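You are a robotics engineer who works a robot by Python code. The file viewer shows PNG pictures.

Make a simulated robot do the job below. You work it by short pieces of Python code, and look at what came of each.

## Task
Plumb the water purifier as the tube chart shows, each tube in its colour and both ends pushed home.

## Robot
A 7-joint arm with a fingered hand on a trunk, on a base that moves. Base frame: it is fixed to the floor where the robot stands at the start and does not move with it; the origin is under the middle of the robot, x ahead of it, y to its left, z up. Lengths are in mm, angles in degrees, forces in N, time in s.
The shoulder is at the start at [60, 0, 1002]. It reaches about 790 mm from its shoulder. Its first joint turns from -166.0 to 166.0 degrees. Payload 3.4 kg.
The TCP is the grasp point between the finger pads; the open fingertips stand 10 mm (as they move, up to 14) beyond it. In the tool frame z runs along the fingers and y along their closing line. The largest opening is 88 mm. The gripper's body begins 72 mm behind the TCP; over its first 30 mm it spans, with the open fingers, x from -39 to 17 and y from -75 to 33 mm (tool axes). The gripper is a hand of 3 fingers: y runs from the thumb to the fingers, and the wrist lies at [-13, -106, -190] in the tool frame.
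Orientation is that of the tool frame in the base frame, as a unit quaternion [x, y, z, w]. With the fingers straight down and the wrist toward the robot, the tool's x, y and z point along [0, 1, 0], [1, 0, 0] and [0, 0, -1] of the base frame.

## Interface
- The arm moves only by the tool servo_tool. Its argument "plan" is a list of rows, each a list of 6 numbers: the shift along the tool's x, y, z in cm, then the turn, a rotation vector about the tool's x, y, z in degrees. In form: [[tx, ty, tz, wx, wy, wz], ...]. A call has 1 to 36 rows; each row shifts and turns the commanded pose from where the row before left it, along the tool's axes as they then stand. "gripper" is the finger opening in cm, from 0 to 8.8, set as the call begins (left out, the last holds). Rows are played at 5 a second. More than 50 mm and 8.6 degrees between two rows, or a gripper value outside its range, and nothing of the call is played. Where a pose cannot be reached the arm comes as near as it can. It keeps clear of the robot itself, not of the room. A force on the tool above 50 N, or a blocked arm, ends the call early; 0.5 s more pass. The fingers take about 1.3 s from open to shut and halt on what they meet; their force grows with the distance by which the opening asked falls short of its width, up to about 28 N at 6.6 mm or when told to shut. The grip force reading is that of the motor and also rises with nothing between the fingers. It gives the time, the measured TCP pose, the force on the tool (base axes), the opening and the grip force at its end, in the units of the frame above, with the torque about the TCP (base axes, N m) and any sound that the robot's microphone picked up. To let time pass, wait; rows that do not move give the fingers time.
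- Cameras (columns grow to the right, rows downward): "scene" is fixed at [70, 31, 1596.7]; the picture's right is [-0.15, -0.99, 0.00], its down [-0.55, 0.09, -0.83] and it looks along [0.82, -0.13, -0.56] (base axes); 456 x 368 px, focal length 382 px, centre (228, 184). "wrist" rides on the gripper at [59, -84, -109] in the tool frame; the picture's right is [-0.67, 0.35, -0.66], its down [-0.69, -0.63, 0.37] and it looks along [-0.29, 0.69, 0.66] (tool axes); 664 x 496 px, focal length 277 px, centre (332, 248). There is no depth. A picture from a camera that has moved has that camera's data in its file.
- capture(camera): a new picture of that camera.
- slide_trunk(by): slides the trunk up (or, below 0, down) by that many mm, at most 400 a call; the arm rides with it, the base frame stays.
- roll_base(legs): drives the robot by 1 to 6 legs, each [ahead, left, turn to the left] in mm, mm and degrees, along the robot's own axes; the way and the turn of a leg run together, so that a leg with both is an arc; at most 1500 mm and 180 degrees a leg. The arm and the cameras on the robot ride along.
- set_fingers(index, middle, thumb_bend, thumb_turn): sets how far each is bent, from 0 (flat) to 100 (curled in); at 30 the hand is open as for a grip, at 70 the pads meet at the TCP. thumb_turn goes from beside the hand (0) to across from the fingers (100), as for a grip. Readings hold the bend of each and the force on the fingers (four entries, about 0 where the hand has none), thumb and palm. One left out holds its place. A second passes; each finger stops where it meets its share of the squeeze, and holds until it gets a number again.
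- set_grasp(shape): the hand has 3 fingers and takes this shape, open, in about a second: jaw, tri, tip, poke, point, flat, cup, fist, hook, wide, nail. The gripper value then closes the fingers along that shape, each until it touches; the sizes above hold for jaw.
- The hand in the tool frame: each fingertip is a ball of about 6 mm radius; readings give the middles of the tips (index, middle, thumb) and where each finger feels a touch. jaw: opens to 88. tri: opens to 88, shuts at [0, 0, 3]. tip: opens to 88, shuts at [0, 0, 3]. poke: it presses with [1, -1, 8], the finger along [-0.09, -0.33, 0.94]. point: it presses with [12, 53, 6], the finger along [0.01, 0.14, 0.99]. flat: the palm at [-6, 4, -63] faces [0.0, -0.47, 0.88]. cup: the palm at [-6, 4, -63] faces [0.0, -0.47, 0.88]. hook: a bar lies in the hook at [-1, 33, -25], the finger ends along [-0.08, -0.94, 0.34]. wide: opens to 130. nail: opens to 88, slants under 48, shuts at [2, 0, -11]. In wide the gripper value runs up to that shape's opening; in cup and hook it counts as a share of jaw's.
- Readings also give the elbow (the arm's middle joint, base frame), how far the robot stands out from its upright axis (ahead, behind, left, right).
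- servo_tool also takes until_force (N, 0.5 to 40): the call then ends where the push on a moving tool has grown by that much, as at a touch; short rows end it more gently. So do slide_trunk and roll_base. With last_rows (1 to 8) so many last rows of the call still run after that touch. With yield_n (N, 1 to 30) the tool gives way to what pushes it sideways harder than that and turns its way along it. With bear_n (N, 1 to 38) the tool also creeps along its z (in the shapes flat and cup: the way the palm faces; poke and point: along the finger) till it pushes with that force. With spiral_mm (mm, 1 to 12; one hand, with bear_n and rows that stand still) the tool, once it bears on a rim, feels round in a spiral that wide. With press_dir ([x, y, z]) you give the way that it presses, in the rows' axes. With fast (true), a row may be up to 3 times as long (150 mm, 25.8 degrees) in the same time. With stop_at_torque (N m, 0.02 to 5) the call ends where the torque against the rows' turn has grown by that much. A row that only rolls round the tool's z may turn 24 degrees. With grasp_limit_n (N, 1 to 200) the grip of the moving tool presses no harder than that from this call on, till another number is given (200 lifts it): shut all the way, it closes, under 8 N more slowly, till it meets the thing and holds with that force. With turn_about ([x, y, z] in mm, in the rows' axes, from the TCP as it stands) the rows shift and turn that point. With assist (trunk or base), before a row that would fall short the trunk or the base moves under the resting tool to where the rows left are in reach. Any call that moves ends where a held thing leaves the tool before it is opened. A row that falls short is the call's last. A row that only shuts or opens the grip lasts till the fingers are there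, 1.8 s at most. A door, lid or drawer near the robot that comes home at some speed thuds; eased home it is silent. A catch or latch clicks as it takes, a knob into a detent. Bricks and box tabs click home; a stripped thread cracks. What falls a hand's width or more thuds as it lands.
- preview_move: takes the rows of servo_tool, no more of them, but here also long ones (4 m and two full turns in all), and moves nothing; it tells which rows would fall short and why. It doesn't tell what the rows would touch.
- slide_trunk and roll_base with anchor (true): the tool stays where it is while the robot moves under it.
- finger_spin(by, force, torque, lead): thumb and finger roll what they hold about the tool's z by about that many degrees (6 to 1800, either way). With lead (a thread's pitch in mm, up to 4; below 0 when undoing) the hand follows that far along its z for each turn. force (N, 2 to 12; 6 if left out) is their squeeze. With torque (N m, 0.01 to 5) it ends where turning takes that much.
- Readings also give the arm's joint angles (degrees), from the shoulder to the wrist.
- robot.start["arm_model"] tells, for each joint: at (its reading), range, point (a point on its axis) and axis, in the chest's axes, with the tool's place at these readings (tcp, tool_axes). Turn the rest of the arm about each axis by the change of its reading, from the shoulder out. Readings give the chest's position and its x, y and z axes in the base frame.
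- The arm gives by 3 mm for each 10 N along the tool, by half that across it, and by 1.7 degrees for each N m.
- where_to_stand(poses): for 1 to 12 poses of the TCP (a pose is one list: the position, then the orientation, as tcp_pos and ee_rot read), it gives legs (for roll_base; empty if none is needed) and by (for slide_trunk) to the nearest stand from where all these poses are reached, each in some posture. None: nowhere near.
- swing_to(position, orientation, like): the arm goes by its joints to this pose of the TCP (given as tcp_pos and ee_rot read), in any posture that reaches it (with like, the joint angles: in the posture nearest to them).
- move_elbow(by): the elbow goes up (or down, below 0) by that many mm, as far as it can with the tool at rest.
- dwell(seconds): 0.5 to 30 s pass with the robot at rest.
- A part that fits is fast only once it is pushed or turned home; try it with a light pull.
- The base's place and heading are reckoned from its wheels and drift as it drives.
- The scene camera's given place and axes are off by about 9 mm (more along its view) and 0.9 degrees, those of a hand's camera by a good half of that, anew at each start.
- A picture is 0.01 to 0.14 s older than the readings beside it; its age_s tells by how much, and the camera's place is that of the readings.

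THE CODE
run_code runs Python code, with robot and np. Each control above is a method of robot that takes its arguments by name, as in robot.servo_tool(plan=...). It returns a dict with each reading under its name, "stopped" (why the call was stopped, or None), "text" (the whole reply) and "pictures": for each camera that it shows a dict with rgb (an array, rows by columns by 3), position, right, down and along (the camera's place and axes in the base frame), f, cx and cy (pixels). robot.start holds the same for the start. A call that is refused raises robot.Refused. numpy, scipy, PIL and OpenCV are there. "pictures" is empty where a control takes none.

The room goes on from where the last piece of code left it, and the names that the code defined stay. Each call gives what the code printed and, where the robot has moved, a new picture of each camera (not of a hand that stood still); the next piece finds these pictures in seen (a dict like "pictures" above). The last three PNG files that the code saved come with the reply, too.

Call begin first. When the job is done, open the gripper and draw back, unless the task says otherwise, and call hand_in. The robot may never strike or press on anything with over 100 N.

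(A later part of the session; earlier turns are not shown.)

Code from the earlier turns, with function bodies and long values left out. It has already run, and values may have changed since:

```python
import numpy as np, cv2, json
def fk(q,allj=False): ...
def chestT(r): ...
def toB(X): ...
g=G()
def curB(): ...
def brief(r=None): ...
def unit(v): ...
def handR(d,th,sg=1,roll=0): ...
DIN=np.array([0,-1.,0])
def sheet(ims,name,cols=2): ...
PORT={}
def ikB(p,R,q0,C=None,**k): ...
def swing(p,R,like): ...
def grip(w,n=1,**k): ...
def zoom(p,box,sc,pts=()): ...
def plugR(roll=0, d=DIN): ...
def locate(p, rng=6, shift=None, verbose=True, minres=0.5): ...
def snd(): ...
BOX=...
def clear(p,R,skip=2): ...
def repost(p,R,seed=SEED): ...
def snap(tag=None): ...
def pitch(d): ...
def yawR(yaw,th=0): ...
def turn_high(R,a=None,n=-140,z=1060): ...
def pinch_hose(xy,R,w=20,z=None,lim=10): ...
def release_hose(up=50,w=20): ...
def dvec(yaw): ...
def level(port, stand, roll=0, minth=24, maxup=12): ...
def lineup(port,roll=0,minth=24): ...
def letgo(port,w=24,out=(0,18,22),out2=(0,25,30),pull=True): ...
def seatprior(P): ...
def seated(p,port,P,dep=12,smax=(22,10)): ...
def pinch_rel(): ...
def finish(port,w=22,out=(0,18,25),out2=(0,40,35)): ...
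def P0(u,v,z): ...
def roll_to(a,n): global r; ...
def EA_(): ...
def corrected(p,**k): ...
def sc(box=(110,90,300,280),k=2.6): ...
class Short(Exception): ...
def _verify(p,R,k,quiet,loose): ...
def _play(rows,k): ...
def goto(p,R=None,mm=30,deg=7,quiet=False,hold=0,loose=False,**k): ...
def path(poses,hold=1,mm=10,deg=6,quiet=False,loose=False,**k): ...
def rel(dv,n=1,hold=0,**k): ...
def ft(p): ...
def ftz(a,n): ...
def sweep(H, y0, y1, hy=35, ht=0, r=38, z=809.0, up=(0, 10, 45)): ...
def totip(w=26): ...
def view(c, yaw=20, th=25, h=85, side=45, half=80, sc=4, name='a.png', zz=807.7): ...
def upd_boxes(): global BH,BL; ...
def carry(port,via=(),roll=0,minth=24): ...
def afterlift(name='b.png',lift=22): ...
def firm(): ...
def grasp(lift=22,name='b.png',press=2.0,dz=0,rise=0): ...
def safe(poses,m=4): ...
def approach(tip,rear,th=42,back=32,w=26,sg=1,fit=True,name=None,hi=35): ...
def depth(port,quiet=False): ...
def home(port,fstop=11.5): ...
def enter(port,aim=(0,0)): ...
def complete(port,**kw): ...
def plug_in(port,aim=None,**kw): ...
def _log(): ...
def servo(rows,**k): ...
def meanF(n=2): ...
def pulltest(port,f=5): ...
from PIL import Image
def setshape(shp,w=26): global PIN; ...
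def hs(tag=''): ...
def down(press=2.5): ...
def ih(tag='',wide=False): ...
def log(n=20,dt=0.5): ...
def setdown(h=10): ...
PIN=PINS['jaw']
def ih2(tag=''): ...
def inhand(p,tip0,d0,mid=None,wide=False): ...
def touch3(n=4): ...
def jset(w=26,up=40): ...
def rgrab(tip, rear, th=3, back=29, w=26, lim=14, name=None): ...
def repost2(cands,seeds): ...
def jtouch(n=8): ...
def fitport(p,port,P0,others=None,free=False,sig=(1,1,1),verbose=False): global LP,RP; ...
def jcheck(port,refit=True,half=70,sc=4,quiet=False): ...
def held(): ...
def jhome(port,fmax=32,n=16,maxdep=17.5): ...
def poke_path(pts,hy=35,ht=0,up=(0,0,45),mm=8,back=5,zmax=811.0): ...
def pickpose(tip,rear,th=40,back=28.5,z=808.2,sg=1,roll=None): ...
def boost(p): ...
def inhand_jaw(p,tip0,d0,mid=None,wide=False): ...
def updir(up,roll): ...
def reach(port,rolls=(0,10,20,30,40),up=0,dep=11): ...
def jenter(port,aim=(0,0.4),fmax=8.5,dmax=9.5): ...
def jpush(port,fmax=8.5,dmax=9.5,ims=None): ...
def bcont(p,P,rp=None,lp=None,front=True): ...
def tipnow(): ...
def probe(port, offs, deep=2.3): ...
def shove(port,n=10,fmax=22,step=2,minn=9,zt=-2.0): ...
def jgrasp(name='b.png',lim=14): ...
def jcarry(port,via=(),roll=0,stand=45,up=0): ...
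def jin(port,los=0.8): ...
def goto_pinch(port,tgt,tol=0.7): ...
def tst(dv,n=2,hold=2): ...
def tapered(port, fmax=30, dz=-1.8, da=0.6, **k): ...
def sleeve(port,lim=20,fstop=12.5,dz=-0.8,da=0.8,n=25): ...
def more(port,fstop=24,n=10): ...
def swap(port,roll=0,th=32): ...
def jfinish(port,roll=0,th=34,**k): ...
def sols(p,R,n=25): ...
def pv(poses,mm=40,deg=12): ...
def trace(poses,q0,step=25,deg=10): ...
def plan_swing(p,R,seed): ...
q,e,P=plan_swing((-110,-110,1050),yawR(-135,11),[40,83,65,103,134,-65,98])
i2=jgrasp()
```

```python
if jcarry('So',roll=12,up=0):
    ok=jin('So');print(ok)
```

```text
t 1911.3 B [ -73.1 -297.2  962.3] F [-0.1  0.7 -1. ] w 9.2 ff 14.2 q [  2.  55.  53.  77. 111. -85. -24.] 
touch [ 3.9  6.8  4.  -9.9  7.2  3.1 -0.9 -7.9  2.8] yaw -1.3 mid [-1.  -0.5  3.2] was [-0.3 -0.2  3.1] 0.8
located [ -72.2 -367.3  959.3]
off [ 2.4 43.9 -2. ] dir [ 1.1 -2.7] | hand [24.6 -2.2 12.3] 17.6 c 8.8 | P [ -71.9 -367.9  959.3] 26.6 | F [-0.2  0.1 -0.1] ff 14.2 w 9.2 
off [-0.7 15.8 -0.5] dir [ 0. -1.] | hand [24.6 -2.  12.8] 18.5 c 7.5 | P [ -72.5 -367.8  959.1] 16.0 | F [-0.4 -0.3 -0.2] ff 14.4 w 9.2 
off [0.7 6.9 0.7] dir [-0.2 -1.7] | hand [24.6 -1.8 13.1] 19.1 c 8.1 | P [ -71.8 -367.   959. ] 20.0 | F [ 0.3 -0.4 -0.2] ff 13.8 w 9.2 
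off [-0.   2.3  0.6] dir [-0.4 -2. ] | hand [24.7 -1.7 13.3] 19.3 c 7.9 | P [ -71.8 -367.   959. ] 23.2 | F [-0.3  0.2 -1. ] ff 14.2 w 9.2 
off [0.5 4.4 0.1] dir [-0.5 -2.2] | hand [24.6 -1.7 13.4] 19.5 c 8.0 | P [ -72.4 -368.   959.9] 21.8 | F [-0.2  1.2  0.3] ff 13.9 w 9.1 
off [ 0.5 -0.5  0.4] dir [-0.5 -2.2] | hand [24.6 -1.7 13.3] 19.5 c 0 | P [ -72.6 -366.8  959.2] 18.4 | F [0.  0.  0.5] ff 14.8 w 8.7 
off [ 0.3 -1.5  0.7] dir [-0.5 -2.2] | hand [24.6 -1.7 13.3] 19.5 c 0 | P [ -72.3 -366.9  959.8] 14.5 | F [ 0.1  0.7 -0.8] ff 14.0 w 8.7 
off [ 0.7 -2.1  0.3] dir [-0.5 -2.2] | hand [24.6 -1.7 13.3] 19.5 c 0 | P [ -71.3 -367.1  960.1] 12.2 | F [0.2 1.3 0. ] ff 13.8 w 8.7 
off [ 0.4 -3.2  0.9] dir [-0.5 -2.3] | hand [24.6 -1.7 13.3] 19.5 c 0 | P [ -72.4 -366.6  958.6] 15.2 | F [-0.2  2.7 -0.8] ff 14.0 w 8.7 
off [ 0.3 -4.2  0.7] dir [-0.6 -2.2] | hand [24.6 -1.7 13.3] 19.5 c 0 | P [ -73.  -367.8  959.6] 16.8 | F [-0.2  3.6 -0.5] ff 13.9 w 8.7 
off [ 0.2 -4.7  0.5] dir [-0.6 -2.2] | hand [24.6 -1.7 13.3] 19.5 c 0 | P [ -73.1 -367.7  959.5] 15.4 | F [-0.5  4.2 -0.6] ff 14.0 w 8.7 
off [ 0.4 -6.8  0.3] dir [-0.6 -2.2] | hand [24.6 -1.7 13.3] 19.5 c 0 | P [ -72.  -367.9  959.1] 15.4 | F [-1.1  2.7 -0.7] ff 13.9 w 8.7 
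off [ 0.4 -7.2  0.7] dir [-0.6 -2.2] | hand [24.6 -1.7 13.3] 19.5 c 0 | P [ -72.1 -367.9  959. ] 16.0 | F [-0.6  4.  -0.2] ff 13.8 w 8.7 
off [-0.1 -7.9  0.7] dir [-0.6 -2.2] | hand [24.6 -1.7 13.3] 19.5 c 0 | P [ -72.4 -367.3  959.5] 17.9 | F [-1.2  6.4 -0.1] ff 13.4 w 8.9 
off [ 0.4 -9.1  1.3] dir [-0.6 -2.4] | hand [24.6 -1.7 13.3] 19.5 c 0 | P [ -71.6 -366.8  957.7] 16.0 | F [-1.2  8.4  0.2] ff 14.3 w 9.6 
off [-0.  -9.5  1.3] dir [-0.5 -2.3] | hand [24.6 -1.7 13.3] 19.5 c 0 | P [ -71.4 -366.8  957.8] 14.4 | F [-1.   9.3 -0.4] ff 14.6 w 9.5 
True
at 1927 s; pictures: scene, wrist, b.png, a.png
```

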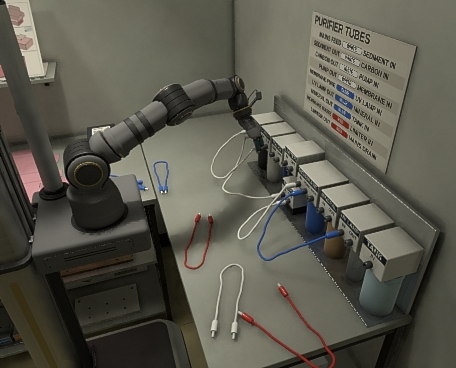

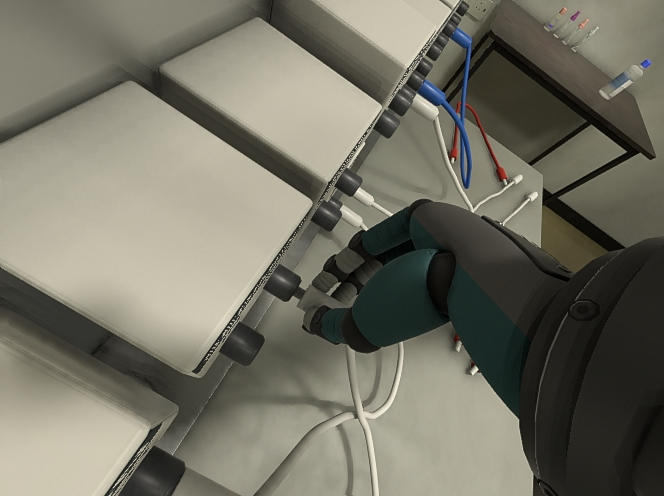

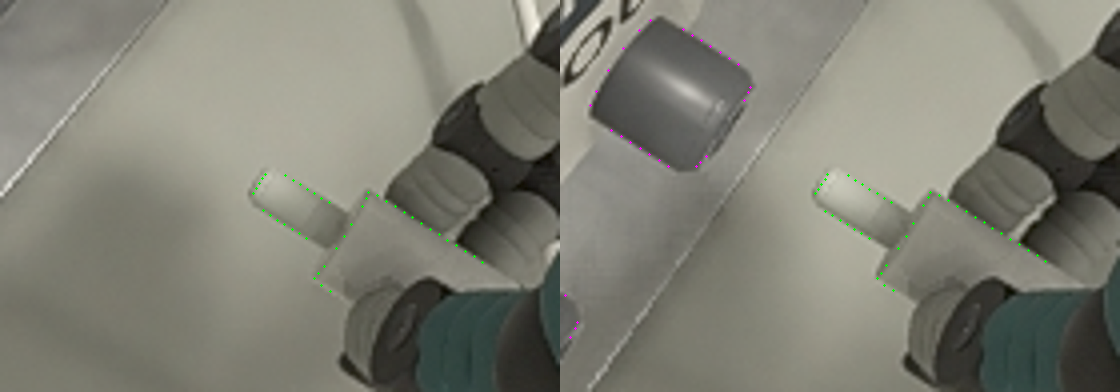

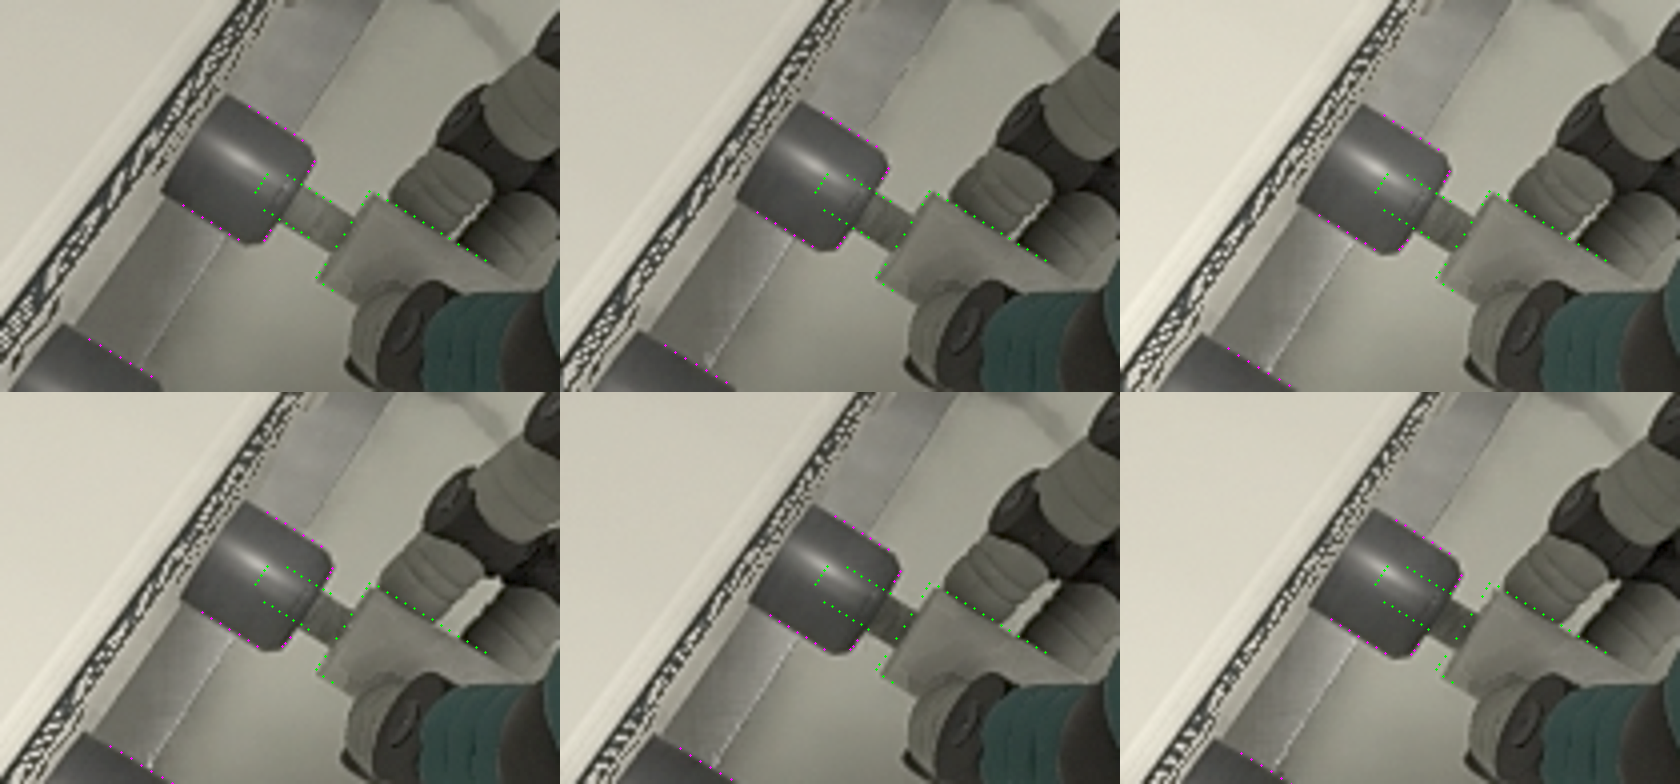

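```python
jfinish('So',roll=5,th=34)
```

```text
seat [ 0.3 -7.2 -0.1] [ -0.1 -57.3  -0.6] 7.4
clear (28.2, 2, 11) (21.4, 3, 9)
pinch at [ 1.3 24.  -0.9]
shut [ 1.3 -1.4 -0.1] 8.6 19.7 [[1.5, 7.9, 2.5], None, [0.8, -7.0, 2.6]]
   depth 7.4 lat [ 0.2 -0.3] dir [ 2.2 -0.3] c 11.1 F [1.2 0.7 0.1] w 8.6 19.6 
   depth 7.5 lat [ 0.2 -0.3] dir [2.7 0.3] c 11.4 F [-0.2  3.6  0.3] w 8.5 20.3 
   depth 7.5 lat [ 0.1 -0.2] dir [2.9 0.7] c 11.1 F [-0.3  5.   0. ] w 8.5 20.2 
   depth 7.5 lat [ 0.2 -0.3] dir [ 2.7 -0.2] c 11.4 F [-0.1  6.8  0.2] w 8.6 19.8 
   depth 7.5 lat [ 0.2 -0.3] dir [ 2.7 -0.3] c 11.0 F [-0.8  9.7  0.3] w 8.7 19.9 
[ 0.4 22.1 -1.3] False
   depth 7.6 lat [ 0.2 -0.3] dir [ 2.9 -0.8] c 12.1 F [-0.9 14.  -0.1] w 7.6 28.4 
      pinch [ 0.8 21.6 -1. ]
   depth 7.6 lat [ 0.4 -0.3] dir [ 3.1 -1.3] c 12.8 F [-0.5 14.9 -0. ] w 7.7 28.2 
      pinch [ 0.8 21.4 -0.9]
   depth 8.0 lat [ 0.3 -0.3] dir [4.  0.2] c 12.0 F [-0.8 17.8 -0.4] w 7.7 28.2 
      pinch [ 0.6 20.9 -0.9]
   depth 7.7 lat [ 0.3 -0.3] dir [ 3.2 -1.1] c 13.1 F [-0.8 15.7  0.2] w 7.6 28.1 
      pinch [ 0.2 19.2 -1.5]
   depth 8.1 lat [ 0.4 -0.3] dir [4.3 0.8] c 14.1 F [-1.5 17.5  0. ] w 7.4 28.2 
      pinch [ 0.5 17.7 -1.3]
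   depth 8.0 lat [ 0.4 -0.3] dir [4.1 0.1] c 12.2 F [-0.6 19.  -0.1] w 7.5 28.0 
      pinch [ 0.4 16.7 -1.3]
   depth 8.0 lat [ 0.5 -0.3] dir [4.2 0.1] c 11.3 F [-1.3 20.5  0. ] w 7.3 28.3 
      pinch [ 0.5 15.1 -1.1]
snapped False
at 1951 s; pictures: scene, wrist, b.png, a.png
```

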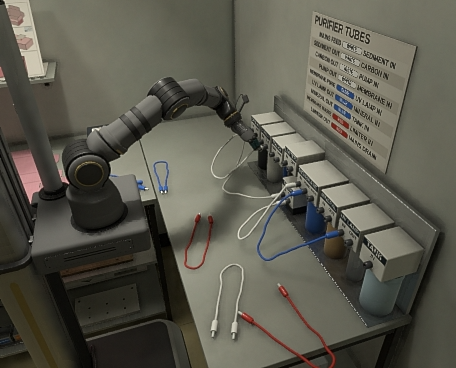

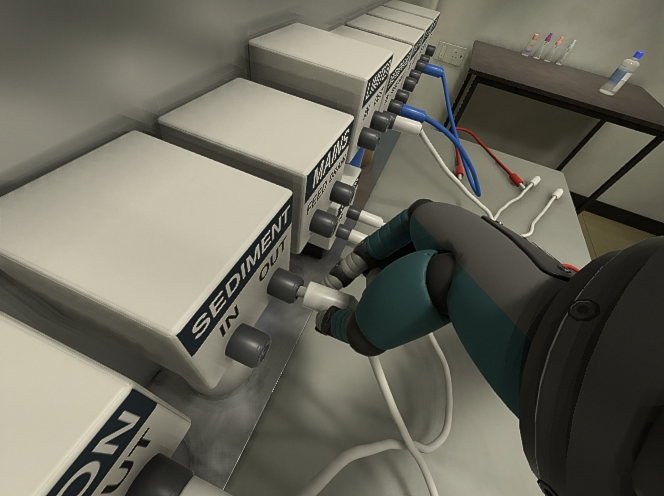

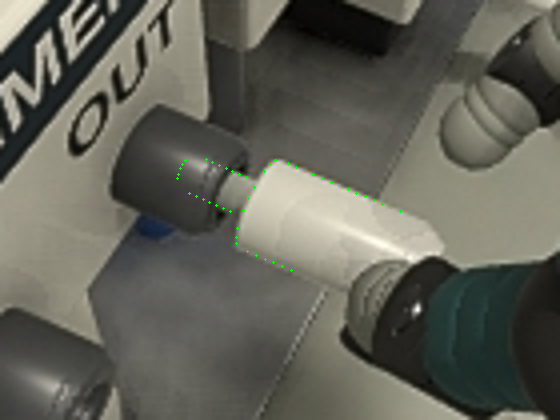

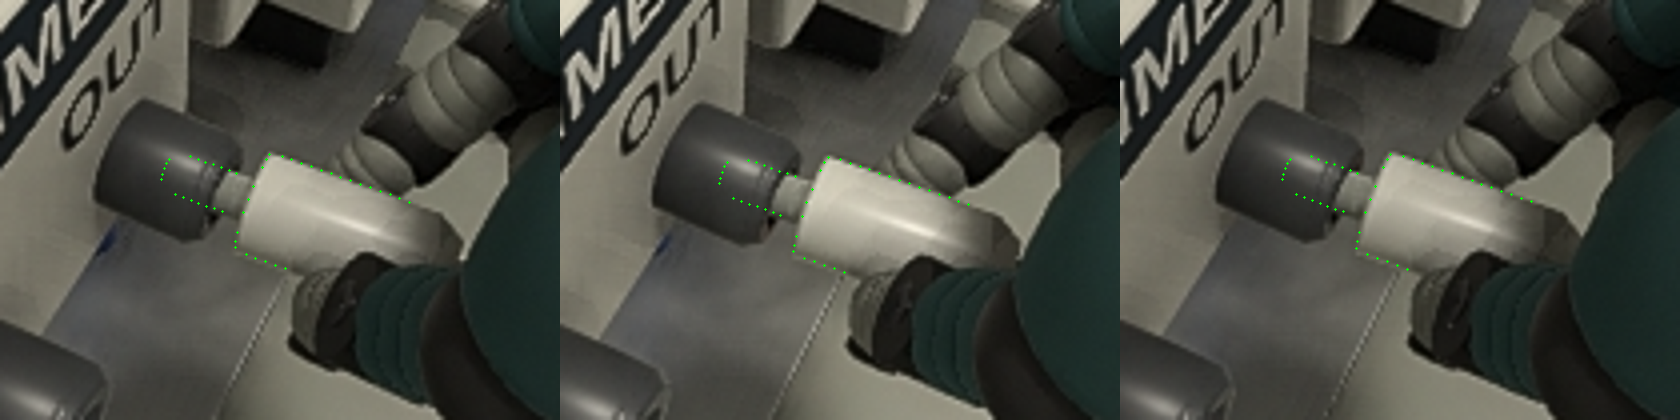

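```python
def skew():
    # how far the plug's axis is turned across the line of sight, and the way to move its rear to undo that
    v=g.P-g.last['position'];v=unit([v[0],0,v[2]]);u=np.cross(v,[0,1,0]);return float(g.sd@u*57.3),u
def steer(port,fstop=20,n=14,k=0.22):
    snapped=False;ims=[]
    depth(port)
    for i in range(n):
        s,u=skew();corr=u*np.clip(s*k,-0.7,0.7);v=np.cross([0,1,0],u);fv=g.F@v
        if abs(fv)>1.5 and g.F[1]<6: corr=corr+v*np.clip(fv*0.2,-0.4,0.4)
        rel(corr+[0,0 if abs(s)>2.2 and not snapped else -1.6,0],1,2);h=snd();depth(port,True);ims.append(g.im)
        print('  dep',round(g.dep,1),'skew',round(skew()[0],1),'dir',g.sd[[0,2]]*57.3,'F',g.F,'pinch',pinch_rel(),'w',g.r['gripper_width'],g.r['finger_force'],h or '')
        if snapped and g.F[1]>13: break
        snapped|=any('snap' in x for x in h)
        if g.r['stopped'] or not held() or np.linalg.norm(g.F[[0,2]])>5.5 or pinch_rel()[1]<10 or g.F[1]>fstop: break
    sheet(ims[-3:],'a.png',3);return snapped
rel([0,7,0],3,1);print(meanF());grip(20,2,grasp_limit_n=200)
p=goto_pinch('So',[0.8,25,-1.0]);depth('So')
grip(0,4,grasp_limit_n=20);print(meanF())
ok=steer('So',fstop=9,n=9)
grip(0,2,grasp_limit_n=200);meanF()
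if not ok: ok=steer('So',fstop=20,n=9)
print(ok)
```

```text
[ 0.3  7.2 -0.1]
pinch at [ 1.  24.9 -0.4]
   depth 7.8 lat [ 0.1 -0.1] dir [1.8 1. ] c 10.2 F [ 0.2 -0.1 -0.2] w 19.7 0.1 
[-0.6  0.7 -0.3]
   depth 7.8 lat [ 0.1 -0.2] dir [-0.3  1. ] c 9.8 F [-0.6  0.7 -0.3] w 9.6 19.8 
  dep 8.1 skew -0.5 dir [0.6 2.1] F [-1.5  3.3 -0.3] pinch [ 0.8 24.3 -0.2] w 9.6 19.7 
  dep 8.2 skew -0.4 dir [0.9 2.3] F [-2.4  6.8 -0. ] pinch [ 1.1 23.8 -0.1] w 9.6 20.0 
  dep 8.1 skew -0.0 dir [0.9 1.7] F [-2.2  8.6  0. ] pinch [ 0.7 23.2 -0.2] w 9.6 19.8 
  dep 8.4 skew 0.7 dir [1.7 1.5] F [-2.5 11.7 -0.4] pinch [ 0.4 22.3  0.2] w 9.6 19.6 
   depth 8.3 lat [ 0.2 -0.2] dir [ 1.3 -0.5] c 10.6 F [-1.8 12.4 -0.2] w 8.1 28.0 
  dep 8.6 skew 1.7 dir [ 1.6 -0.7] F [-2.1 14.3 -0. ] pinch [ 0.8 21.9  0.4] w 8.1 27.7 
   ** 1964.5 heard: snap
  dep 12.2 skew 0.7 dir [0.9 0.2] F [-2.  10.1 -0.1] pinch [ 1.4 19.2 -0. ] w 8.1 27.8 ['heard: snap']
  dep 12.7 skew -0.2 dir [0.3 0.8] F [-2.  13.2 -0.1] pinch [ 1.5 18.2 -0.4] w 8.1 28.1 
True
at 1965 s; pictures: scene, wrist, a.png
```

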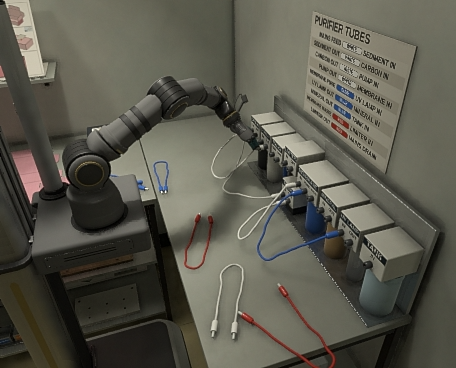

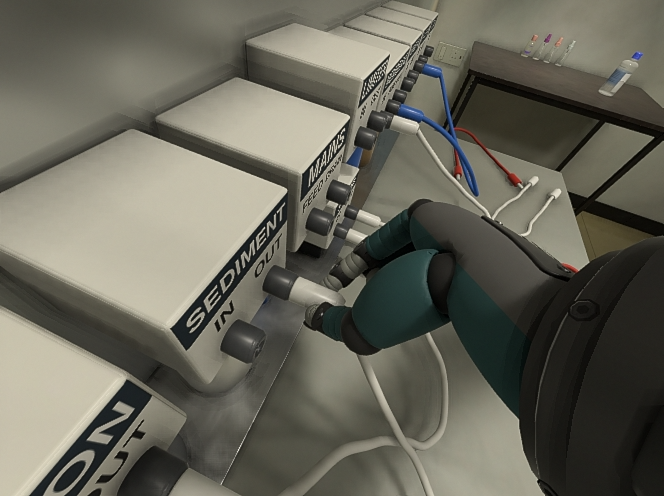

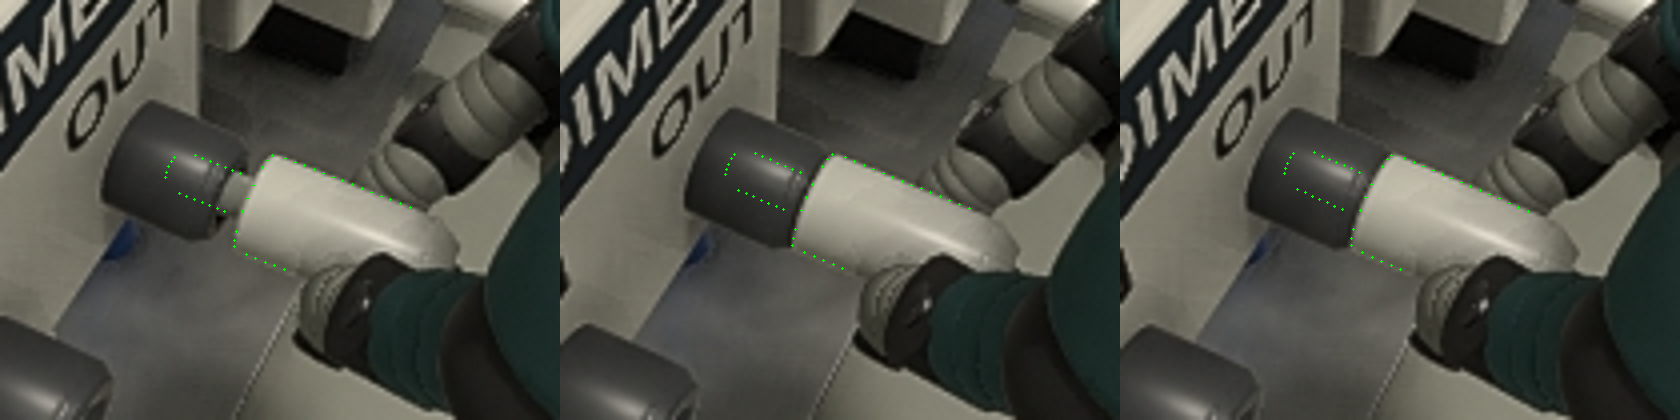

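```python
finish('So',w=20);upd_boxes()
def press(port,fmax=21):
    grip(0,4,grasp_limit_n=20);print(meanF())
    ok=steer(port,fstop=9,n=10)
    if not ok and held():
        grip(0,2,grasp_limit_n=200);meanF();ok=steer(port,fstop=fmax,n=10)
    return ok
def jfinish(port,roll=0,th=34,**k):
    swap(port,roll,th);goto_pinch(port,[0.8,32.5-g.dep,-0.8]);ok=press(port)
    print('snapped',ok)
    if ok: finish(port,w=20,**k);upd_boxes()
    return ok
R=handR(DIN,34,1,22);goto([20,-280,1030],R,quiet=True);goto(PORT['Ci']+[-12,45,30],R,hold=2)
p=snap();f=locate(p,minres=0.35)
for n in ('Ci','Co'): seated(p,n,f(PORT[n]),12)
Image.fromarray(zoom(p,(150,190,400,420),4)).save('a.png')
```

```text
seat [  0.1 -12.7  -0.2] [ -0.2 -57.3   1.3] 12.4
DONE ['Mp', 'Ui', 'Po', 'Mi', 'Pi', 'Ci', 'Co', 'So']
t 1974.0 B [  50.8 -326.5  987.3] F [ 0.1 -0.2 -0.2] w 22.1 ff 0.2 q [-17.  60.  49.  61. 104. -80.  -6.] 
locate 8 feat; cost 2.5 shift [-1.3  0.6  0.5] rot [ 0.  -0.1 -0. ]
seat [  0.4 -11.8  -0.1] [  0.7 -57.3  -0.5] 10.9
seat [  0.2 -13.   -0.2] [  0.5 -57.3   1.1] 8.2
at 1974 s; pictures: scene, wrist, b.png, a.png
```

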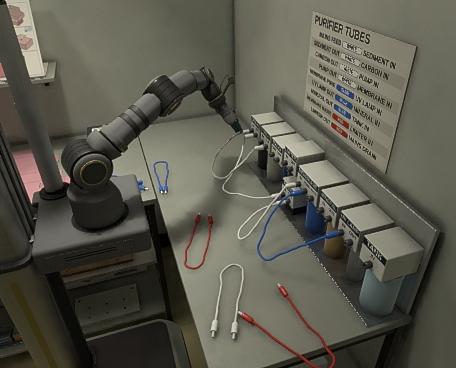

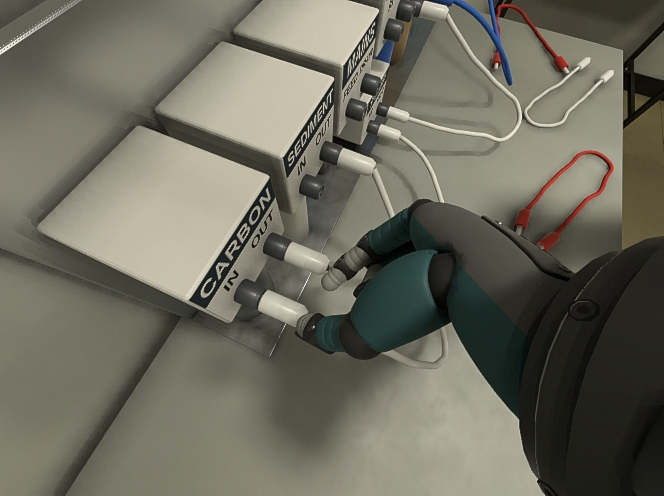

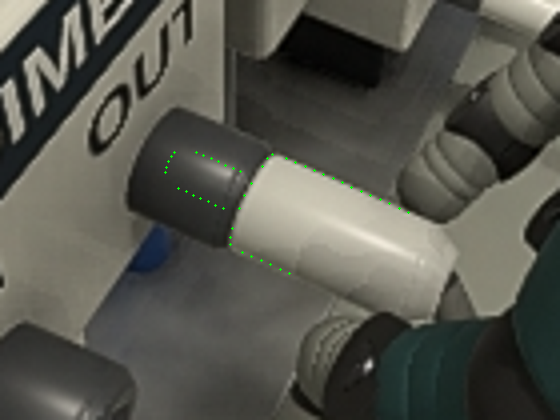

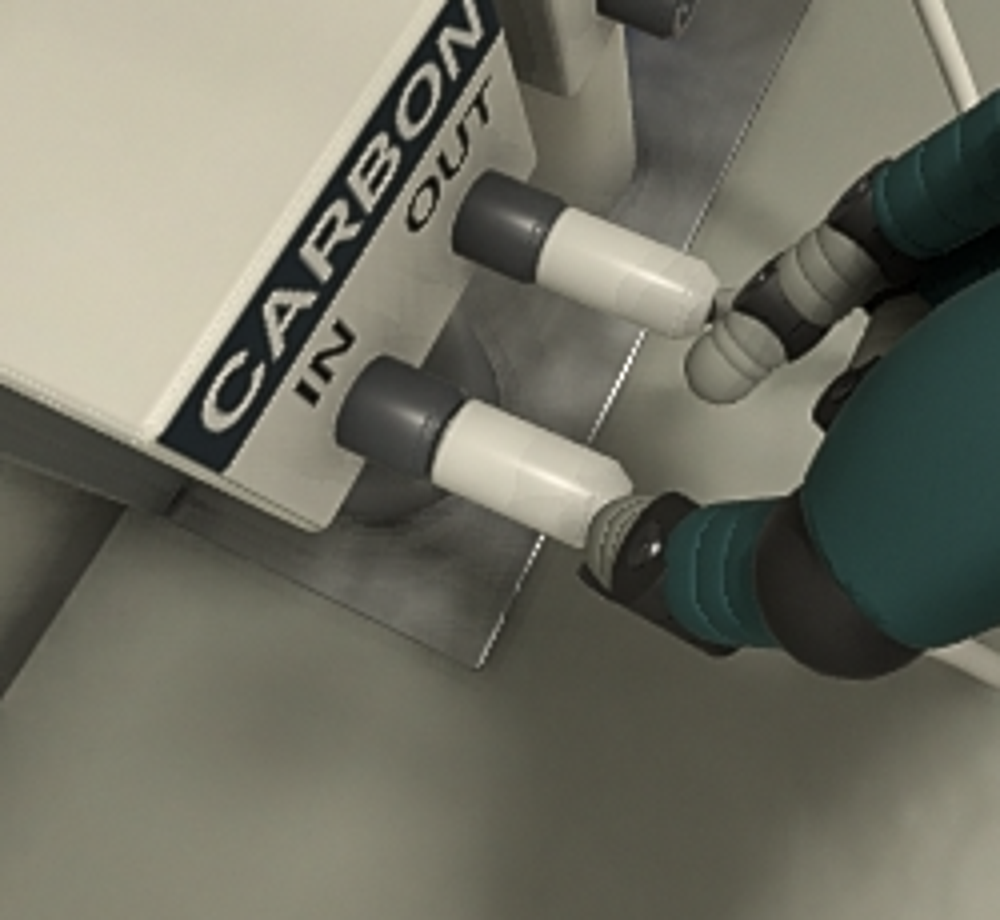

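```python
def reseat(port,roll=5,th=36,f=13):
    P=PORT[port];R=handR(DIN,th,1,roll)
    goto(P+[0,20,0]-R@PIN-R[:,2]*24,R,quiet=True,hold=2,mm=12,gripper=2.0)
    p=snap();f_=locate(p,minres=0.35,verbose=False);g.P=f_(P) if f_ else P
    e=g.P+[0.5,20,0]-R@PIN;print('clear',clear(e,R))
    goto(e,R,quiet=True,hold=1,mm=8);goto_pinch(port,[0.8,20,-0.8]);g.dep=12;d0=depth(port)
    grip(0,4,grasp_limit_n=20);meanF()
    for i in range(8):
        rel([0,-1.6,0],1,2);depth(port)
        if g.F[1]>f or pinch_rel()[1]<11 or not held(): break
    if port in g.done: g.done.remove(port)
    finish(port,w=20);upd_boxes()
reseat('Ci',roll=13,th=38)
```

```text
clear (-5.1, 2, 31)
pinch at [ 0.9 19.4 -1.3]
   depth 12.0 lat [ 0.5 -0.1] dir [-0.3 -0.5] c 10.3 F [ 0.2 -0.2  0.5] w 17.7 0.1 
   depth 12.1 lat [ 0.6 -0.1] dir [ 0.6 -2. ] c 11.4 F [-1.3  3.4 -0. ] w 8.7 19.7 
   depth 12.1 lat [ 0.6 -0.1] dir [ 0.4 -1.9] c 11.3 F [-1.3  3.8 -0.2] w 8.7 20.0 
   depth 12.3 lat [ 0.5 -0.1] dir [ 0.5 -0.7] c 11.5 F [-2.1  8.3  0.4] w 8.7 20.2 
   depth 13.1 lat [ 0.6 -0.1] dir [ 0.4 -0.8] c 11.5 F [-2.3 10.1  0.1] w 8.6 19.8 
   depth 13.3 lat [ 0.5 -0.1] dir [ 0.1 -0.2] c 11.4 F [-2.4 11.9 -0.1] w 8.6 19.8 
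   depth 13.2 lat [ 0.5 -0.1] dir [ 0.  -0.3] c 10.8 F [-2.7 14.8 -0.4] w 8.6 19.9 
seat [  0.6 -13.   -0.1] [ -0.  -57.3  -0.3] 11.2
DONE ['Mp', 'Ui', 'Po', 'Mi', 'Pi', 'Co', 'So', 'Ci']
at 1990 s; pictures: scene, wrist, b.png
```

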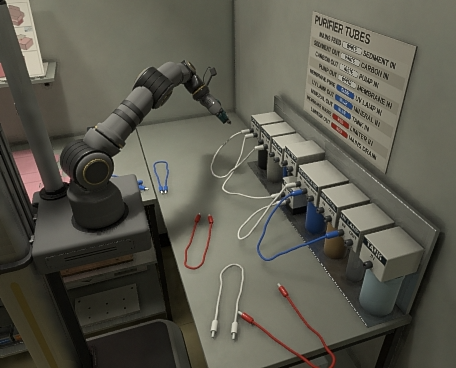

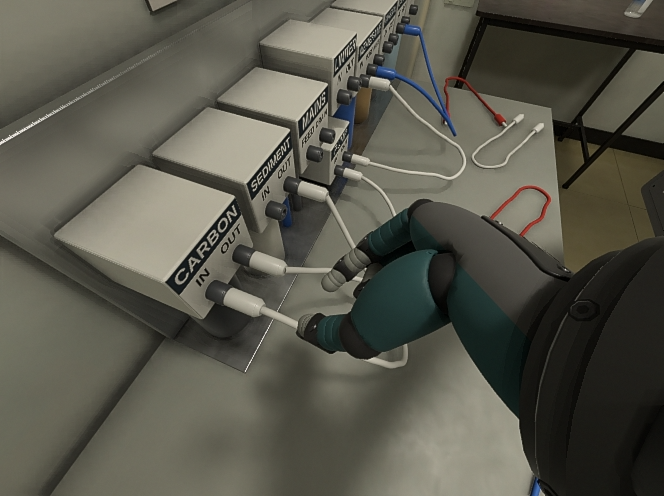

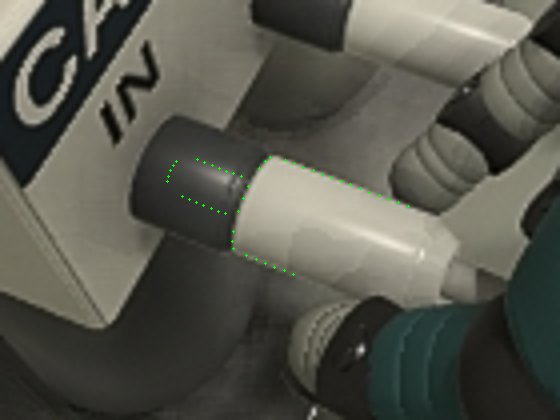

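```python
import inspect, types
print(BOX)
im=robot.capture(camera='scene')['pictures']['scene']['rgb']
Image.fromarray(cv2.resize(im,None,fx=2.5,fy=2.5,interpolation=cv2.INTER_CUBIC)).save('a.png')
brief()
```

```text
[((-699, -470, 943), (82, -383, 1011)), ((-283, -470, 963), (-202, -383, 1031)), ((-283, -470, 800), (-202, -383, 911)), ((-720, -520, 800), (100, -398, 950)), ((-720, -520, 800), (100, -455, 1075)), ((-2000, -700, 0), (2000, -505, 2500)), ((585, -700, 0), (900, 2000, 2500)), ((np.float64(54.0), np.float64(-385.0), np.float64(951.4)), (np.float64(70.0), np.float64(-369.0), np.float64(967.4))), ((np.float64(15.899999999999999), np.float64(-385.0), np.float64(951.4)), (np.float64(31.9), np.float64(-369.0), np.float64(967.4))), ((np.float64(-41.2), np.float64(-385.0), np.float64(951.4)), (np.float64(-25.200000000000003), np.float64(-369.0), np.float64(967.4))), ((np.float64(-79.3), np.float64(-385.0), np.float64(951.4)), (np.float64(-63.3), np.float64(-369.0), np.float64(967.4))), ((np.float64(-135.8), np.float64(-383.4), np.float64(951.9)), (np.float64(-119.8), np.float64(-367.4), np.float64(967.9))), ((np.float64(-173.9), np.float64(-383.4), np.float64(951.9)), (np.float64(-157.9), np.float64(-367.4), np.float64(967.9))), ((np.float64(-230.7), np.float64(-383.4), np.float64(972.0)), (np.float64(-214.7), np.float64(-367.4), np.float64(988.0))), ((np.float64(-268.8), np.float64(-383.4), np.float64(972.0)), (np.float64(-252.8), np.float64(-367.4), np.float64(988.0))), ((np.float64(-230.8), np.float64(-383.4), np.float64(852.0)), (np.float64(-214.8), np.float64(-367.4), np.float64(868.0))), ((np.float64(-268.9), np.float64(-383.4), np.float64(852.0)), (np.float64(-252.89999999999998), np.float64(-367.4), np.float64(868.0))), ((np.float64(-323.9), np.float64(-383.4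), np.float64(951.9)), (np.float64(-307.9), np.float64(-367.4), np.float64(967.9))), ((np.float64(-361.9), np.float64(-383.4), np.float64(951.9)), (np.float64(-345.9), np.float64(-367.4), np.float64(967.9))), ((np.float64(-400.0), np.float64(-383.4), np.float64(951.9)), (np.float64(-384.0), np.float64(-367.4), np.float64(967.9))), ((np.float64(-456.3), np.float64(-383.4), np.float64(951.9)), (np.float64(-440.3), np.float64(-367.4), np.float64(967.9))), ((np.float64(-494.3), np.float64(-383.4), np.float64(951.9)), (np.float64(-478.3), np.float64(-367.4), np.float64(967.9))), ((np.float64(-551.6), np.float64(-383.4), np.float64(951.9)), (np.float64(-535.6), np.float64(-367.4), np.float64(967.9))), ((np.float64(-589.6), np.float64(-383.4), np.float64(951.9)), (np.float64(-573.6), np.float64(-367.4), np.float64(967.9))), ((np.float64(-666.2), np.float64(-383.4), np.float64(951.9)), (np.float64(-650.2), np.float64(-367.4), np.float64(967.9)))]
t 1990.1 B [  59.4 -284.4 1021.2] F [ 0.1 -0.  -0.6] w 18.7 ff 0.0 q [-23.  55.  47.  65. 102. -90.  -1.]
at 1990 s; pictures: a.png
```

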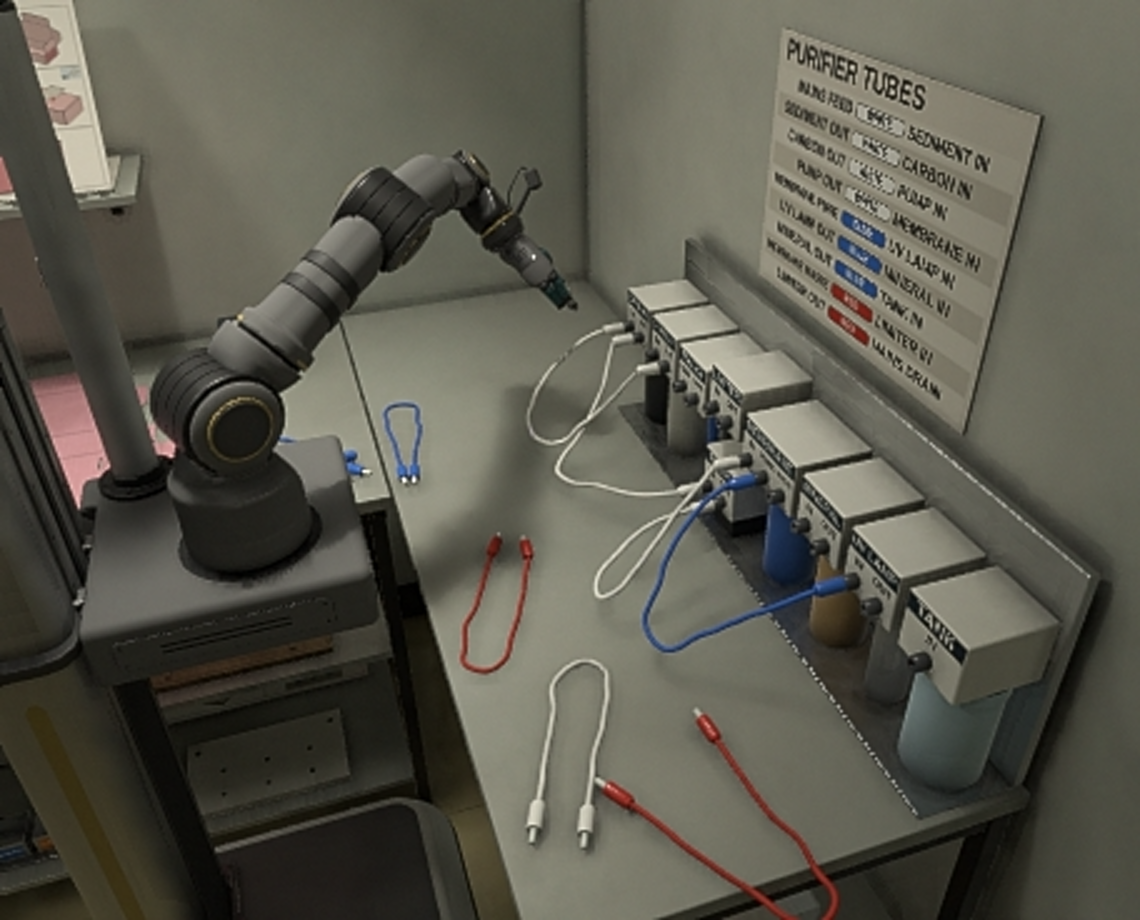

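```python
p0,R0=curB()
goto([20,-190,1060],R0)
roll_to(-254,272)
for tgt,R in (([-100,-170,1000],yawR(50,15)),([-150,-170,1000],yawR(70,15))):
    q,e,P=plan_swing(tgt,R,[110,-60,125,100,20,30,80])
    print(P.round(0)[::2])
```

```text
t 1991.5 B [  21.6 -190.4 1059.4] F [ 0.1 -0.4  0.4] w 18.7 ff 0.1 q [-12.  36.  57.  94. 112. -90.  10.] 
leg [-26.8   2.9   0.1]
None [924.7, 345.5, -80.5] [444.0, 260.0, 397.0, 268.0] [-250.8  271.  1111. ]
t 1992.6 B [  24.7 -162.3 1062. ] F [-0.1  0.3  0.8] w 18.7 ff 0.1 q [-12.  36.  57.  94. 112. -90.  10.] 
[ 72. -30.  97. 127.  -4.  24.  82.] 0.0 min [-100.  -252.1 1000. ] max [ 106.6 -164.5 1303.8]
[[  23. -164. 1060.]
 [  29. -217. 1126.]
 [  36. -247. 1197.]
 [  49. -252. 1259.]
 [  69. -240. 1297.]
 [  91. -221. 1302.]
 [ 106. -203. 1271.]
 [ 101. -194. 1211.]
 [  66. -190. 1134.]
 [  -3. -185. 1058.]
 [-100. -170. 1000.]]
[ 64. -11.  79. 136. -11.   8.  53.] 0.0 min [-150.  -276.6 1000. ] max [  25.8 -164.5 1224.2]
[[  23. -164. 1060.]
 [  18. -218. 1104.]
 [  14. -255. 1151.]
 [  15. -273. 1192.]
 [  20. -277. 1219.]
 [  25. -270. 1224.]
 [  24. -257. 1205.]
 [  11. -243. 1164.]
 [ -21. -225. 1110.]
 [ -76. -202. 1051.]
 [-150. -170. 1000.]]
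at 1993 s; pictures: scene, wrist
```

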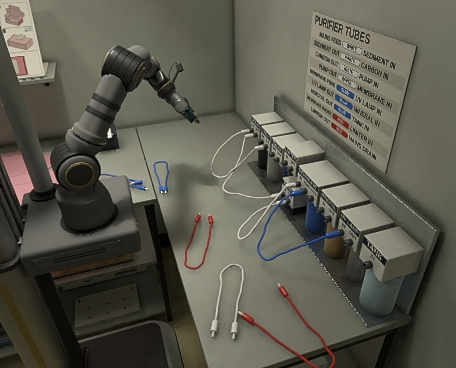

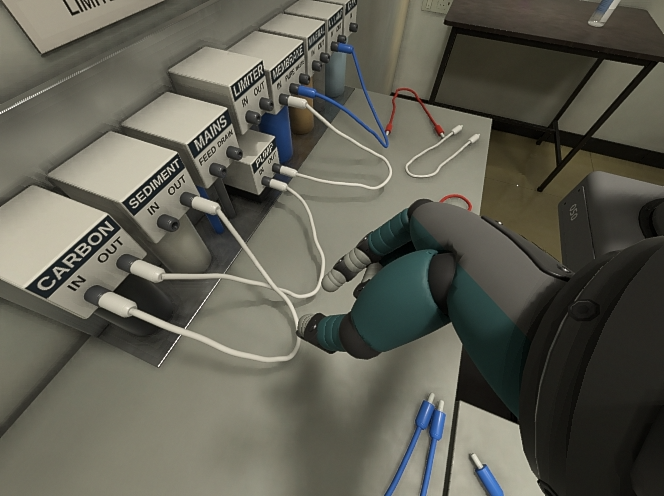

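```python
repost(np.array([-100,-170,1000.]),yawR(50,15),[110,-60,125,100,20,30,80])
setshape('jaw',26)
im=view((-195,-120),yaw=80,th=13,h=90,side=45,half=90)
brief()
```

```text
to [ 72. -30.  97. 127.  -4.  24.  82.] 0.0 path min [-100.  -252.1 1000. ] max [ 105.8 -164.5 1301.8]
t 1996.4 B [-100.  -171.3  999. ] F [-0.1  0.2  0.2] w 18.7 ff 0.1 q [ 72. -30.  97. 127.  -2.  23.  80.] 
t 2001.2 B [-220.7 -161.8  896.8] F [0.4 0.2 0.4] w 26.0 ff 0.1 q [132. -24. 131. 140. -45. -25.  71.]
at 2001 s; pictures: scene, wrist, a.png
```

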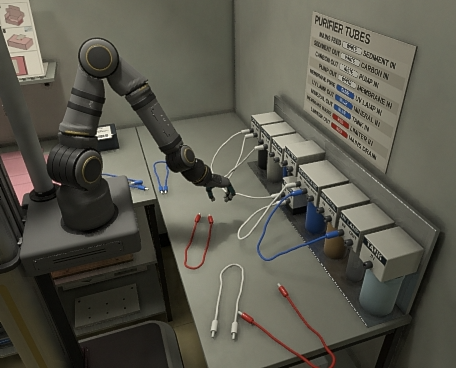

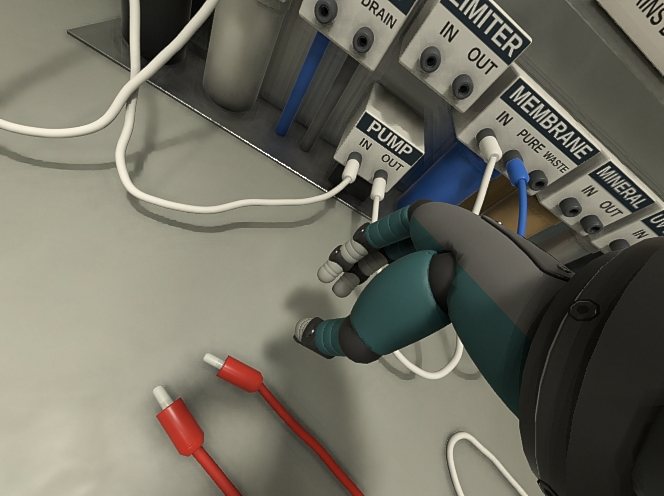

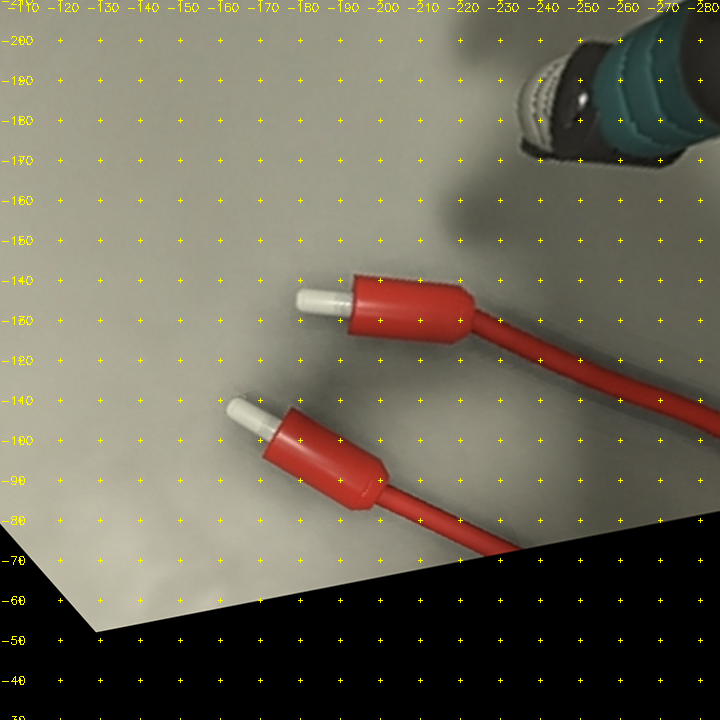

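```python
im=approach((-179,-135),(-223,-130.5),th=11,back=27,name='c.png')
i2=jgrasp();print(i2)
if i2: reach('Lo',rolls=(0,10,20));reach('Dr',rolls=(0,10,20))
```

```text
clear (34.1, 5, 'table') (69.1, 5, 'table')
t 2003.1 B [-206.  -131.1  821.4] F [-0.7  0.7 -0.4] w 26.0 ff 0.0 q [125. -50. 135. 144. -21. -48.  63.] 
fit [-177.2 -134.2  807.6] [56.9 -6.6 -0.2] 6.0
[-0.4 -0.4  0.6] [811.5 809.  809.2]
down t 2006.0 w 26.2 ff 0.2 [0.1, 0.0, 0.1, 0.0, 1.5] touch [None, None, [-4.4, -21.2, 8.6]] tips [5.7, 19.4, 3.0] [-0.5, -20.0, 1.3] stopped in row 7: the force on the tool changed by as much as was asked; the commanded pose now lies on the row's line, as far along as the tool got
shut t 2007.7 w 10.4 ff 14.0 [7.6, 4.1, 0.1, 0.0, 11.9] touch [[6.3, 6.5, 4.2], [-10.3, 6.8, 2.6], [0.4, -8.5, 2.4]] tips [5.8, 9.9, 2.6] [0.2, -12.2, 2.1] 
on table: tip [25.6 -3.1  9.3] pitch 11.0 yaw -3.6 c 7.2
touch [  5.6   6.1   3.8 -10.    6.7   2.8   0.4  -7.9   1.6] yaw -2.0 mid [ 0.2 -0.8  2.5] axis there [-0.2 -1.4  4.3]
inhand [25.  -2.6  9.6] 11.7 c 4.4 w 10.3 ff 13.9
True
Lo 0 0.0 [139. -70. 112.  60.  24.  69.  93.] (12.2, 3, 13) [-153.8 -305.8 1167.7] 530.0
Lo 10 0.0 [141. -68. 111.  61.  35.  69.  86.] (16.0, 3, 13) [-188.  -305.8 1183.5] 526.0
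Lo 20 0.0 [145. -66. 110.  62.  45.  71.  80.] (17.2, 2, 28) [-224.4 -305.8 1193. ] 525.0
Dr 0 0.0 [137. -76. 113.  45.  25.  79. 104.] (12.2, 3, 11) [ -58.9 -305.8 1147.6] 553.0
Dr 10 0.0 [137. -72. 113.  52.  34.  76.  99.] (12.9, 2, 13) [ -93.1 -305.8 1163.4] 544.0
Dr 20 0.0 [138. -70. 112.  57.  44.  74.  92.] (11.0, 4, 13) [-129.5 -305.8 1172.9] 535.0
at 2011 s; pictures: scene, wrist, c.png, b.png
```

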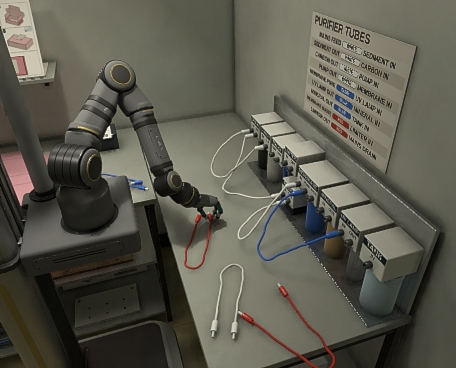

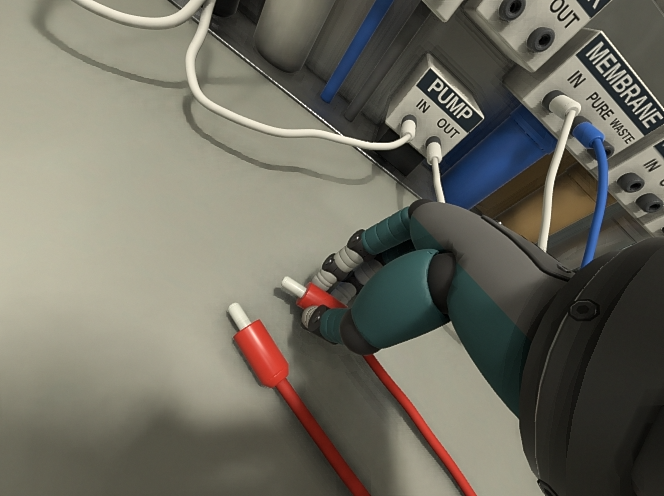

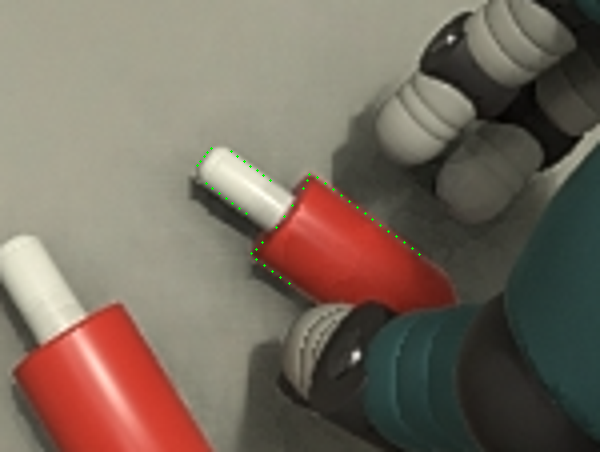

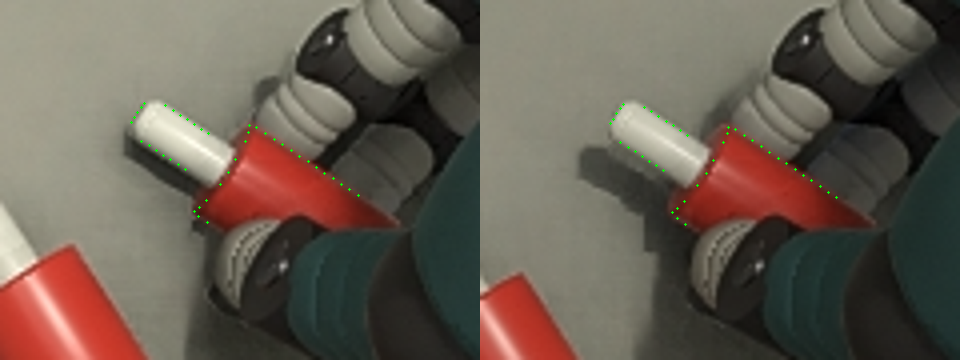

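```python
def tp_(X,yaw,roll=0):
    R=plugR(roll,dvec(yaw));return (np.array(X,float)-R@g.tip,R)
ps=safe([tp_([-180,-140,870],78),tp_([-195,-180,930],55),tp_([-230,-250,975],25,2),tp_([-256,-300,982],3,4)])
path(ps,mm=12,deg=5,hold=1);print(held(),snd())
if held():
    ok=jcarry('Lo',roll=5);print(ok)
Image.fromarray(sc((150,120,400,340),3)).save('c.png')
```

```text
t 2015.7 B [-258.5 -275.2  987.5] F [-0.2 -0.2 -0.9] w 10.9 ff 14.2 q [127. -47. 121.  91.   6.  53.  97.] 
True []
t 2017.9 B [-262.1 -295.5  985.4] F [ 0.3 -0.1  0.3] w 9.8 ff 13.7 q [132. -51. 123.  84.   9.  57.  98.] 
touch [ 4.3  5.8  3.8 -9.1  6.2  2.1  0.1 -7.9  3. ] yaw -1.7 mid [-0.2 -1.   3.1] was [ 0.2 -0.8  2.5] -2.0
located [-261.6 -366.3  981. ]
off [ 2.  44.3  0.7] dir [-0.2 -2.5] | hand [24.8 -3.4 10.5] 14.5 c 9.0 | P [-261.9 -366.5  979.8] 14.3 | F [-0.1 -0.  -0.3] ff 13.8 w 9.8 
off [-0.3 16.7  0.2] dir [-0.3  0.5] | hand [25.4 -3.   9.9] 13.5 c 6.8 | P [-262.6 -365.8  978. ] 13.5 | F [-0.4  0.1 -0.3] ff 13.8 w 10.1 
True
at 2025 s; pictures: scene, wrist, b.png, c.png
```

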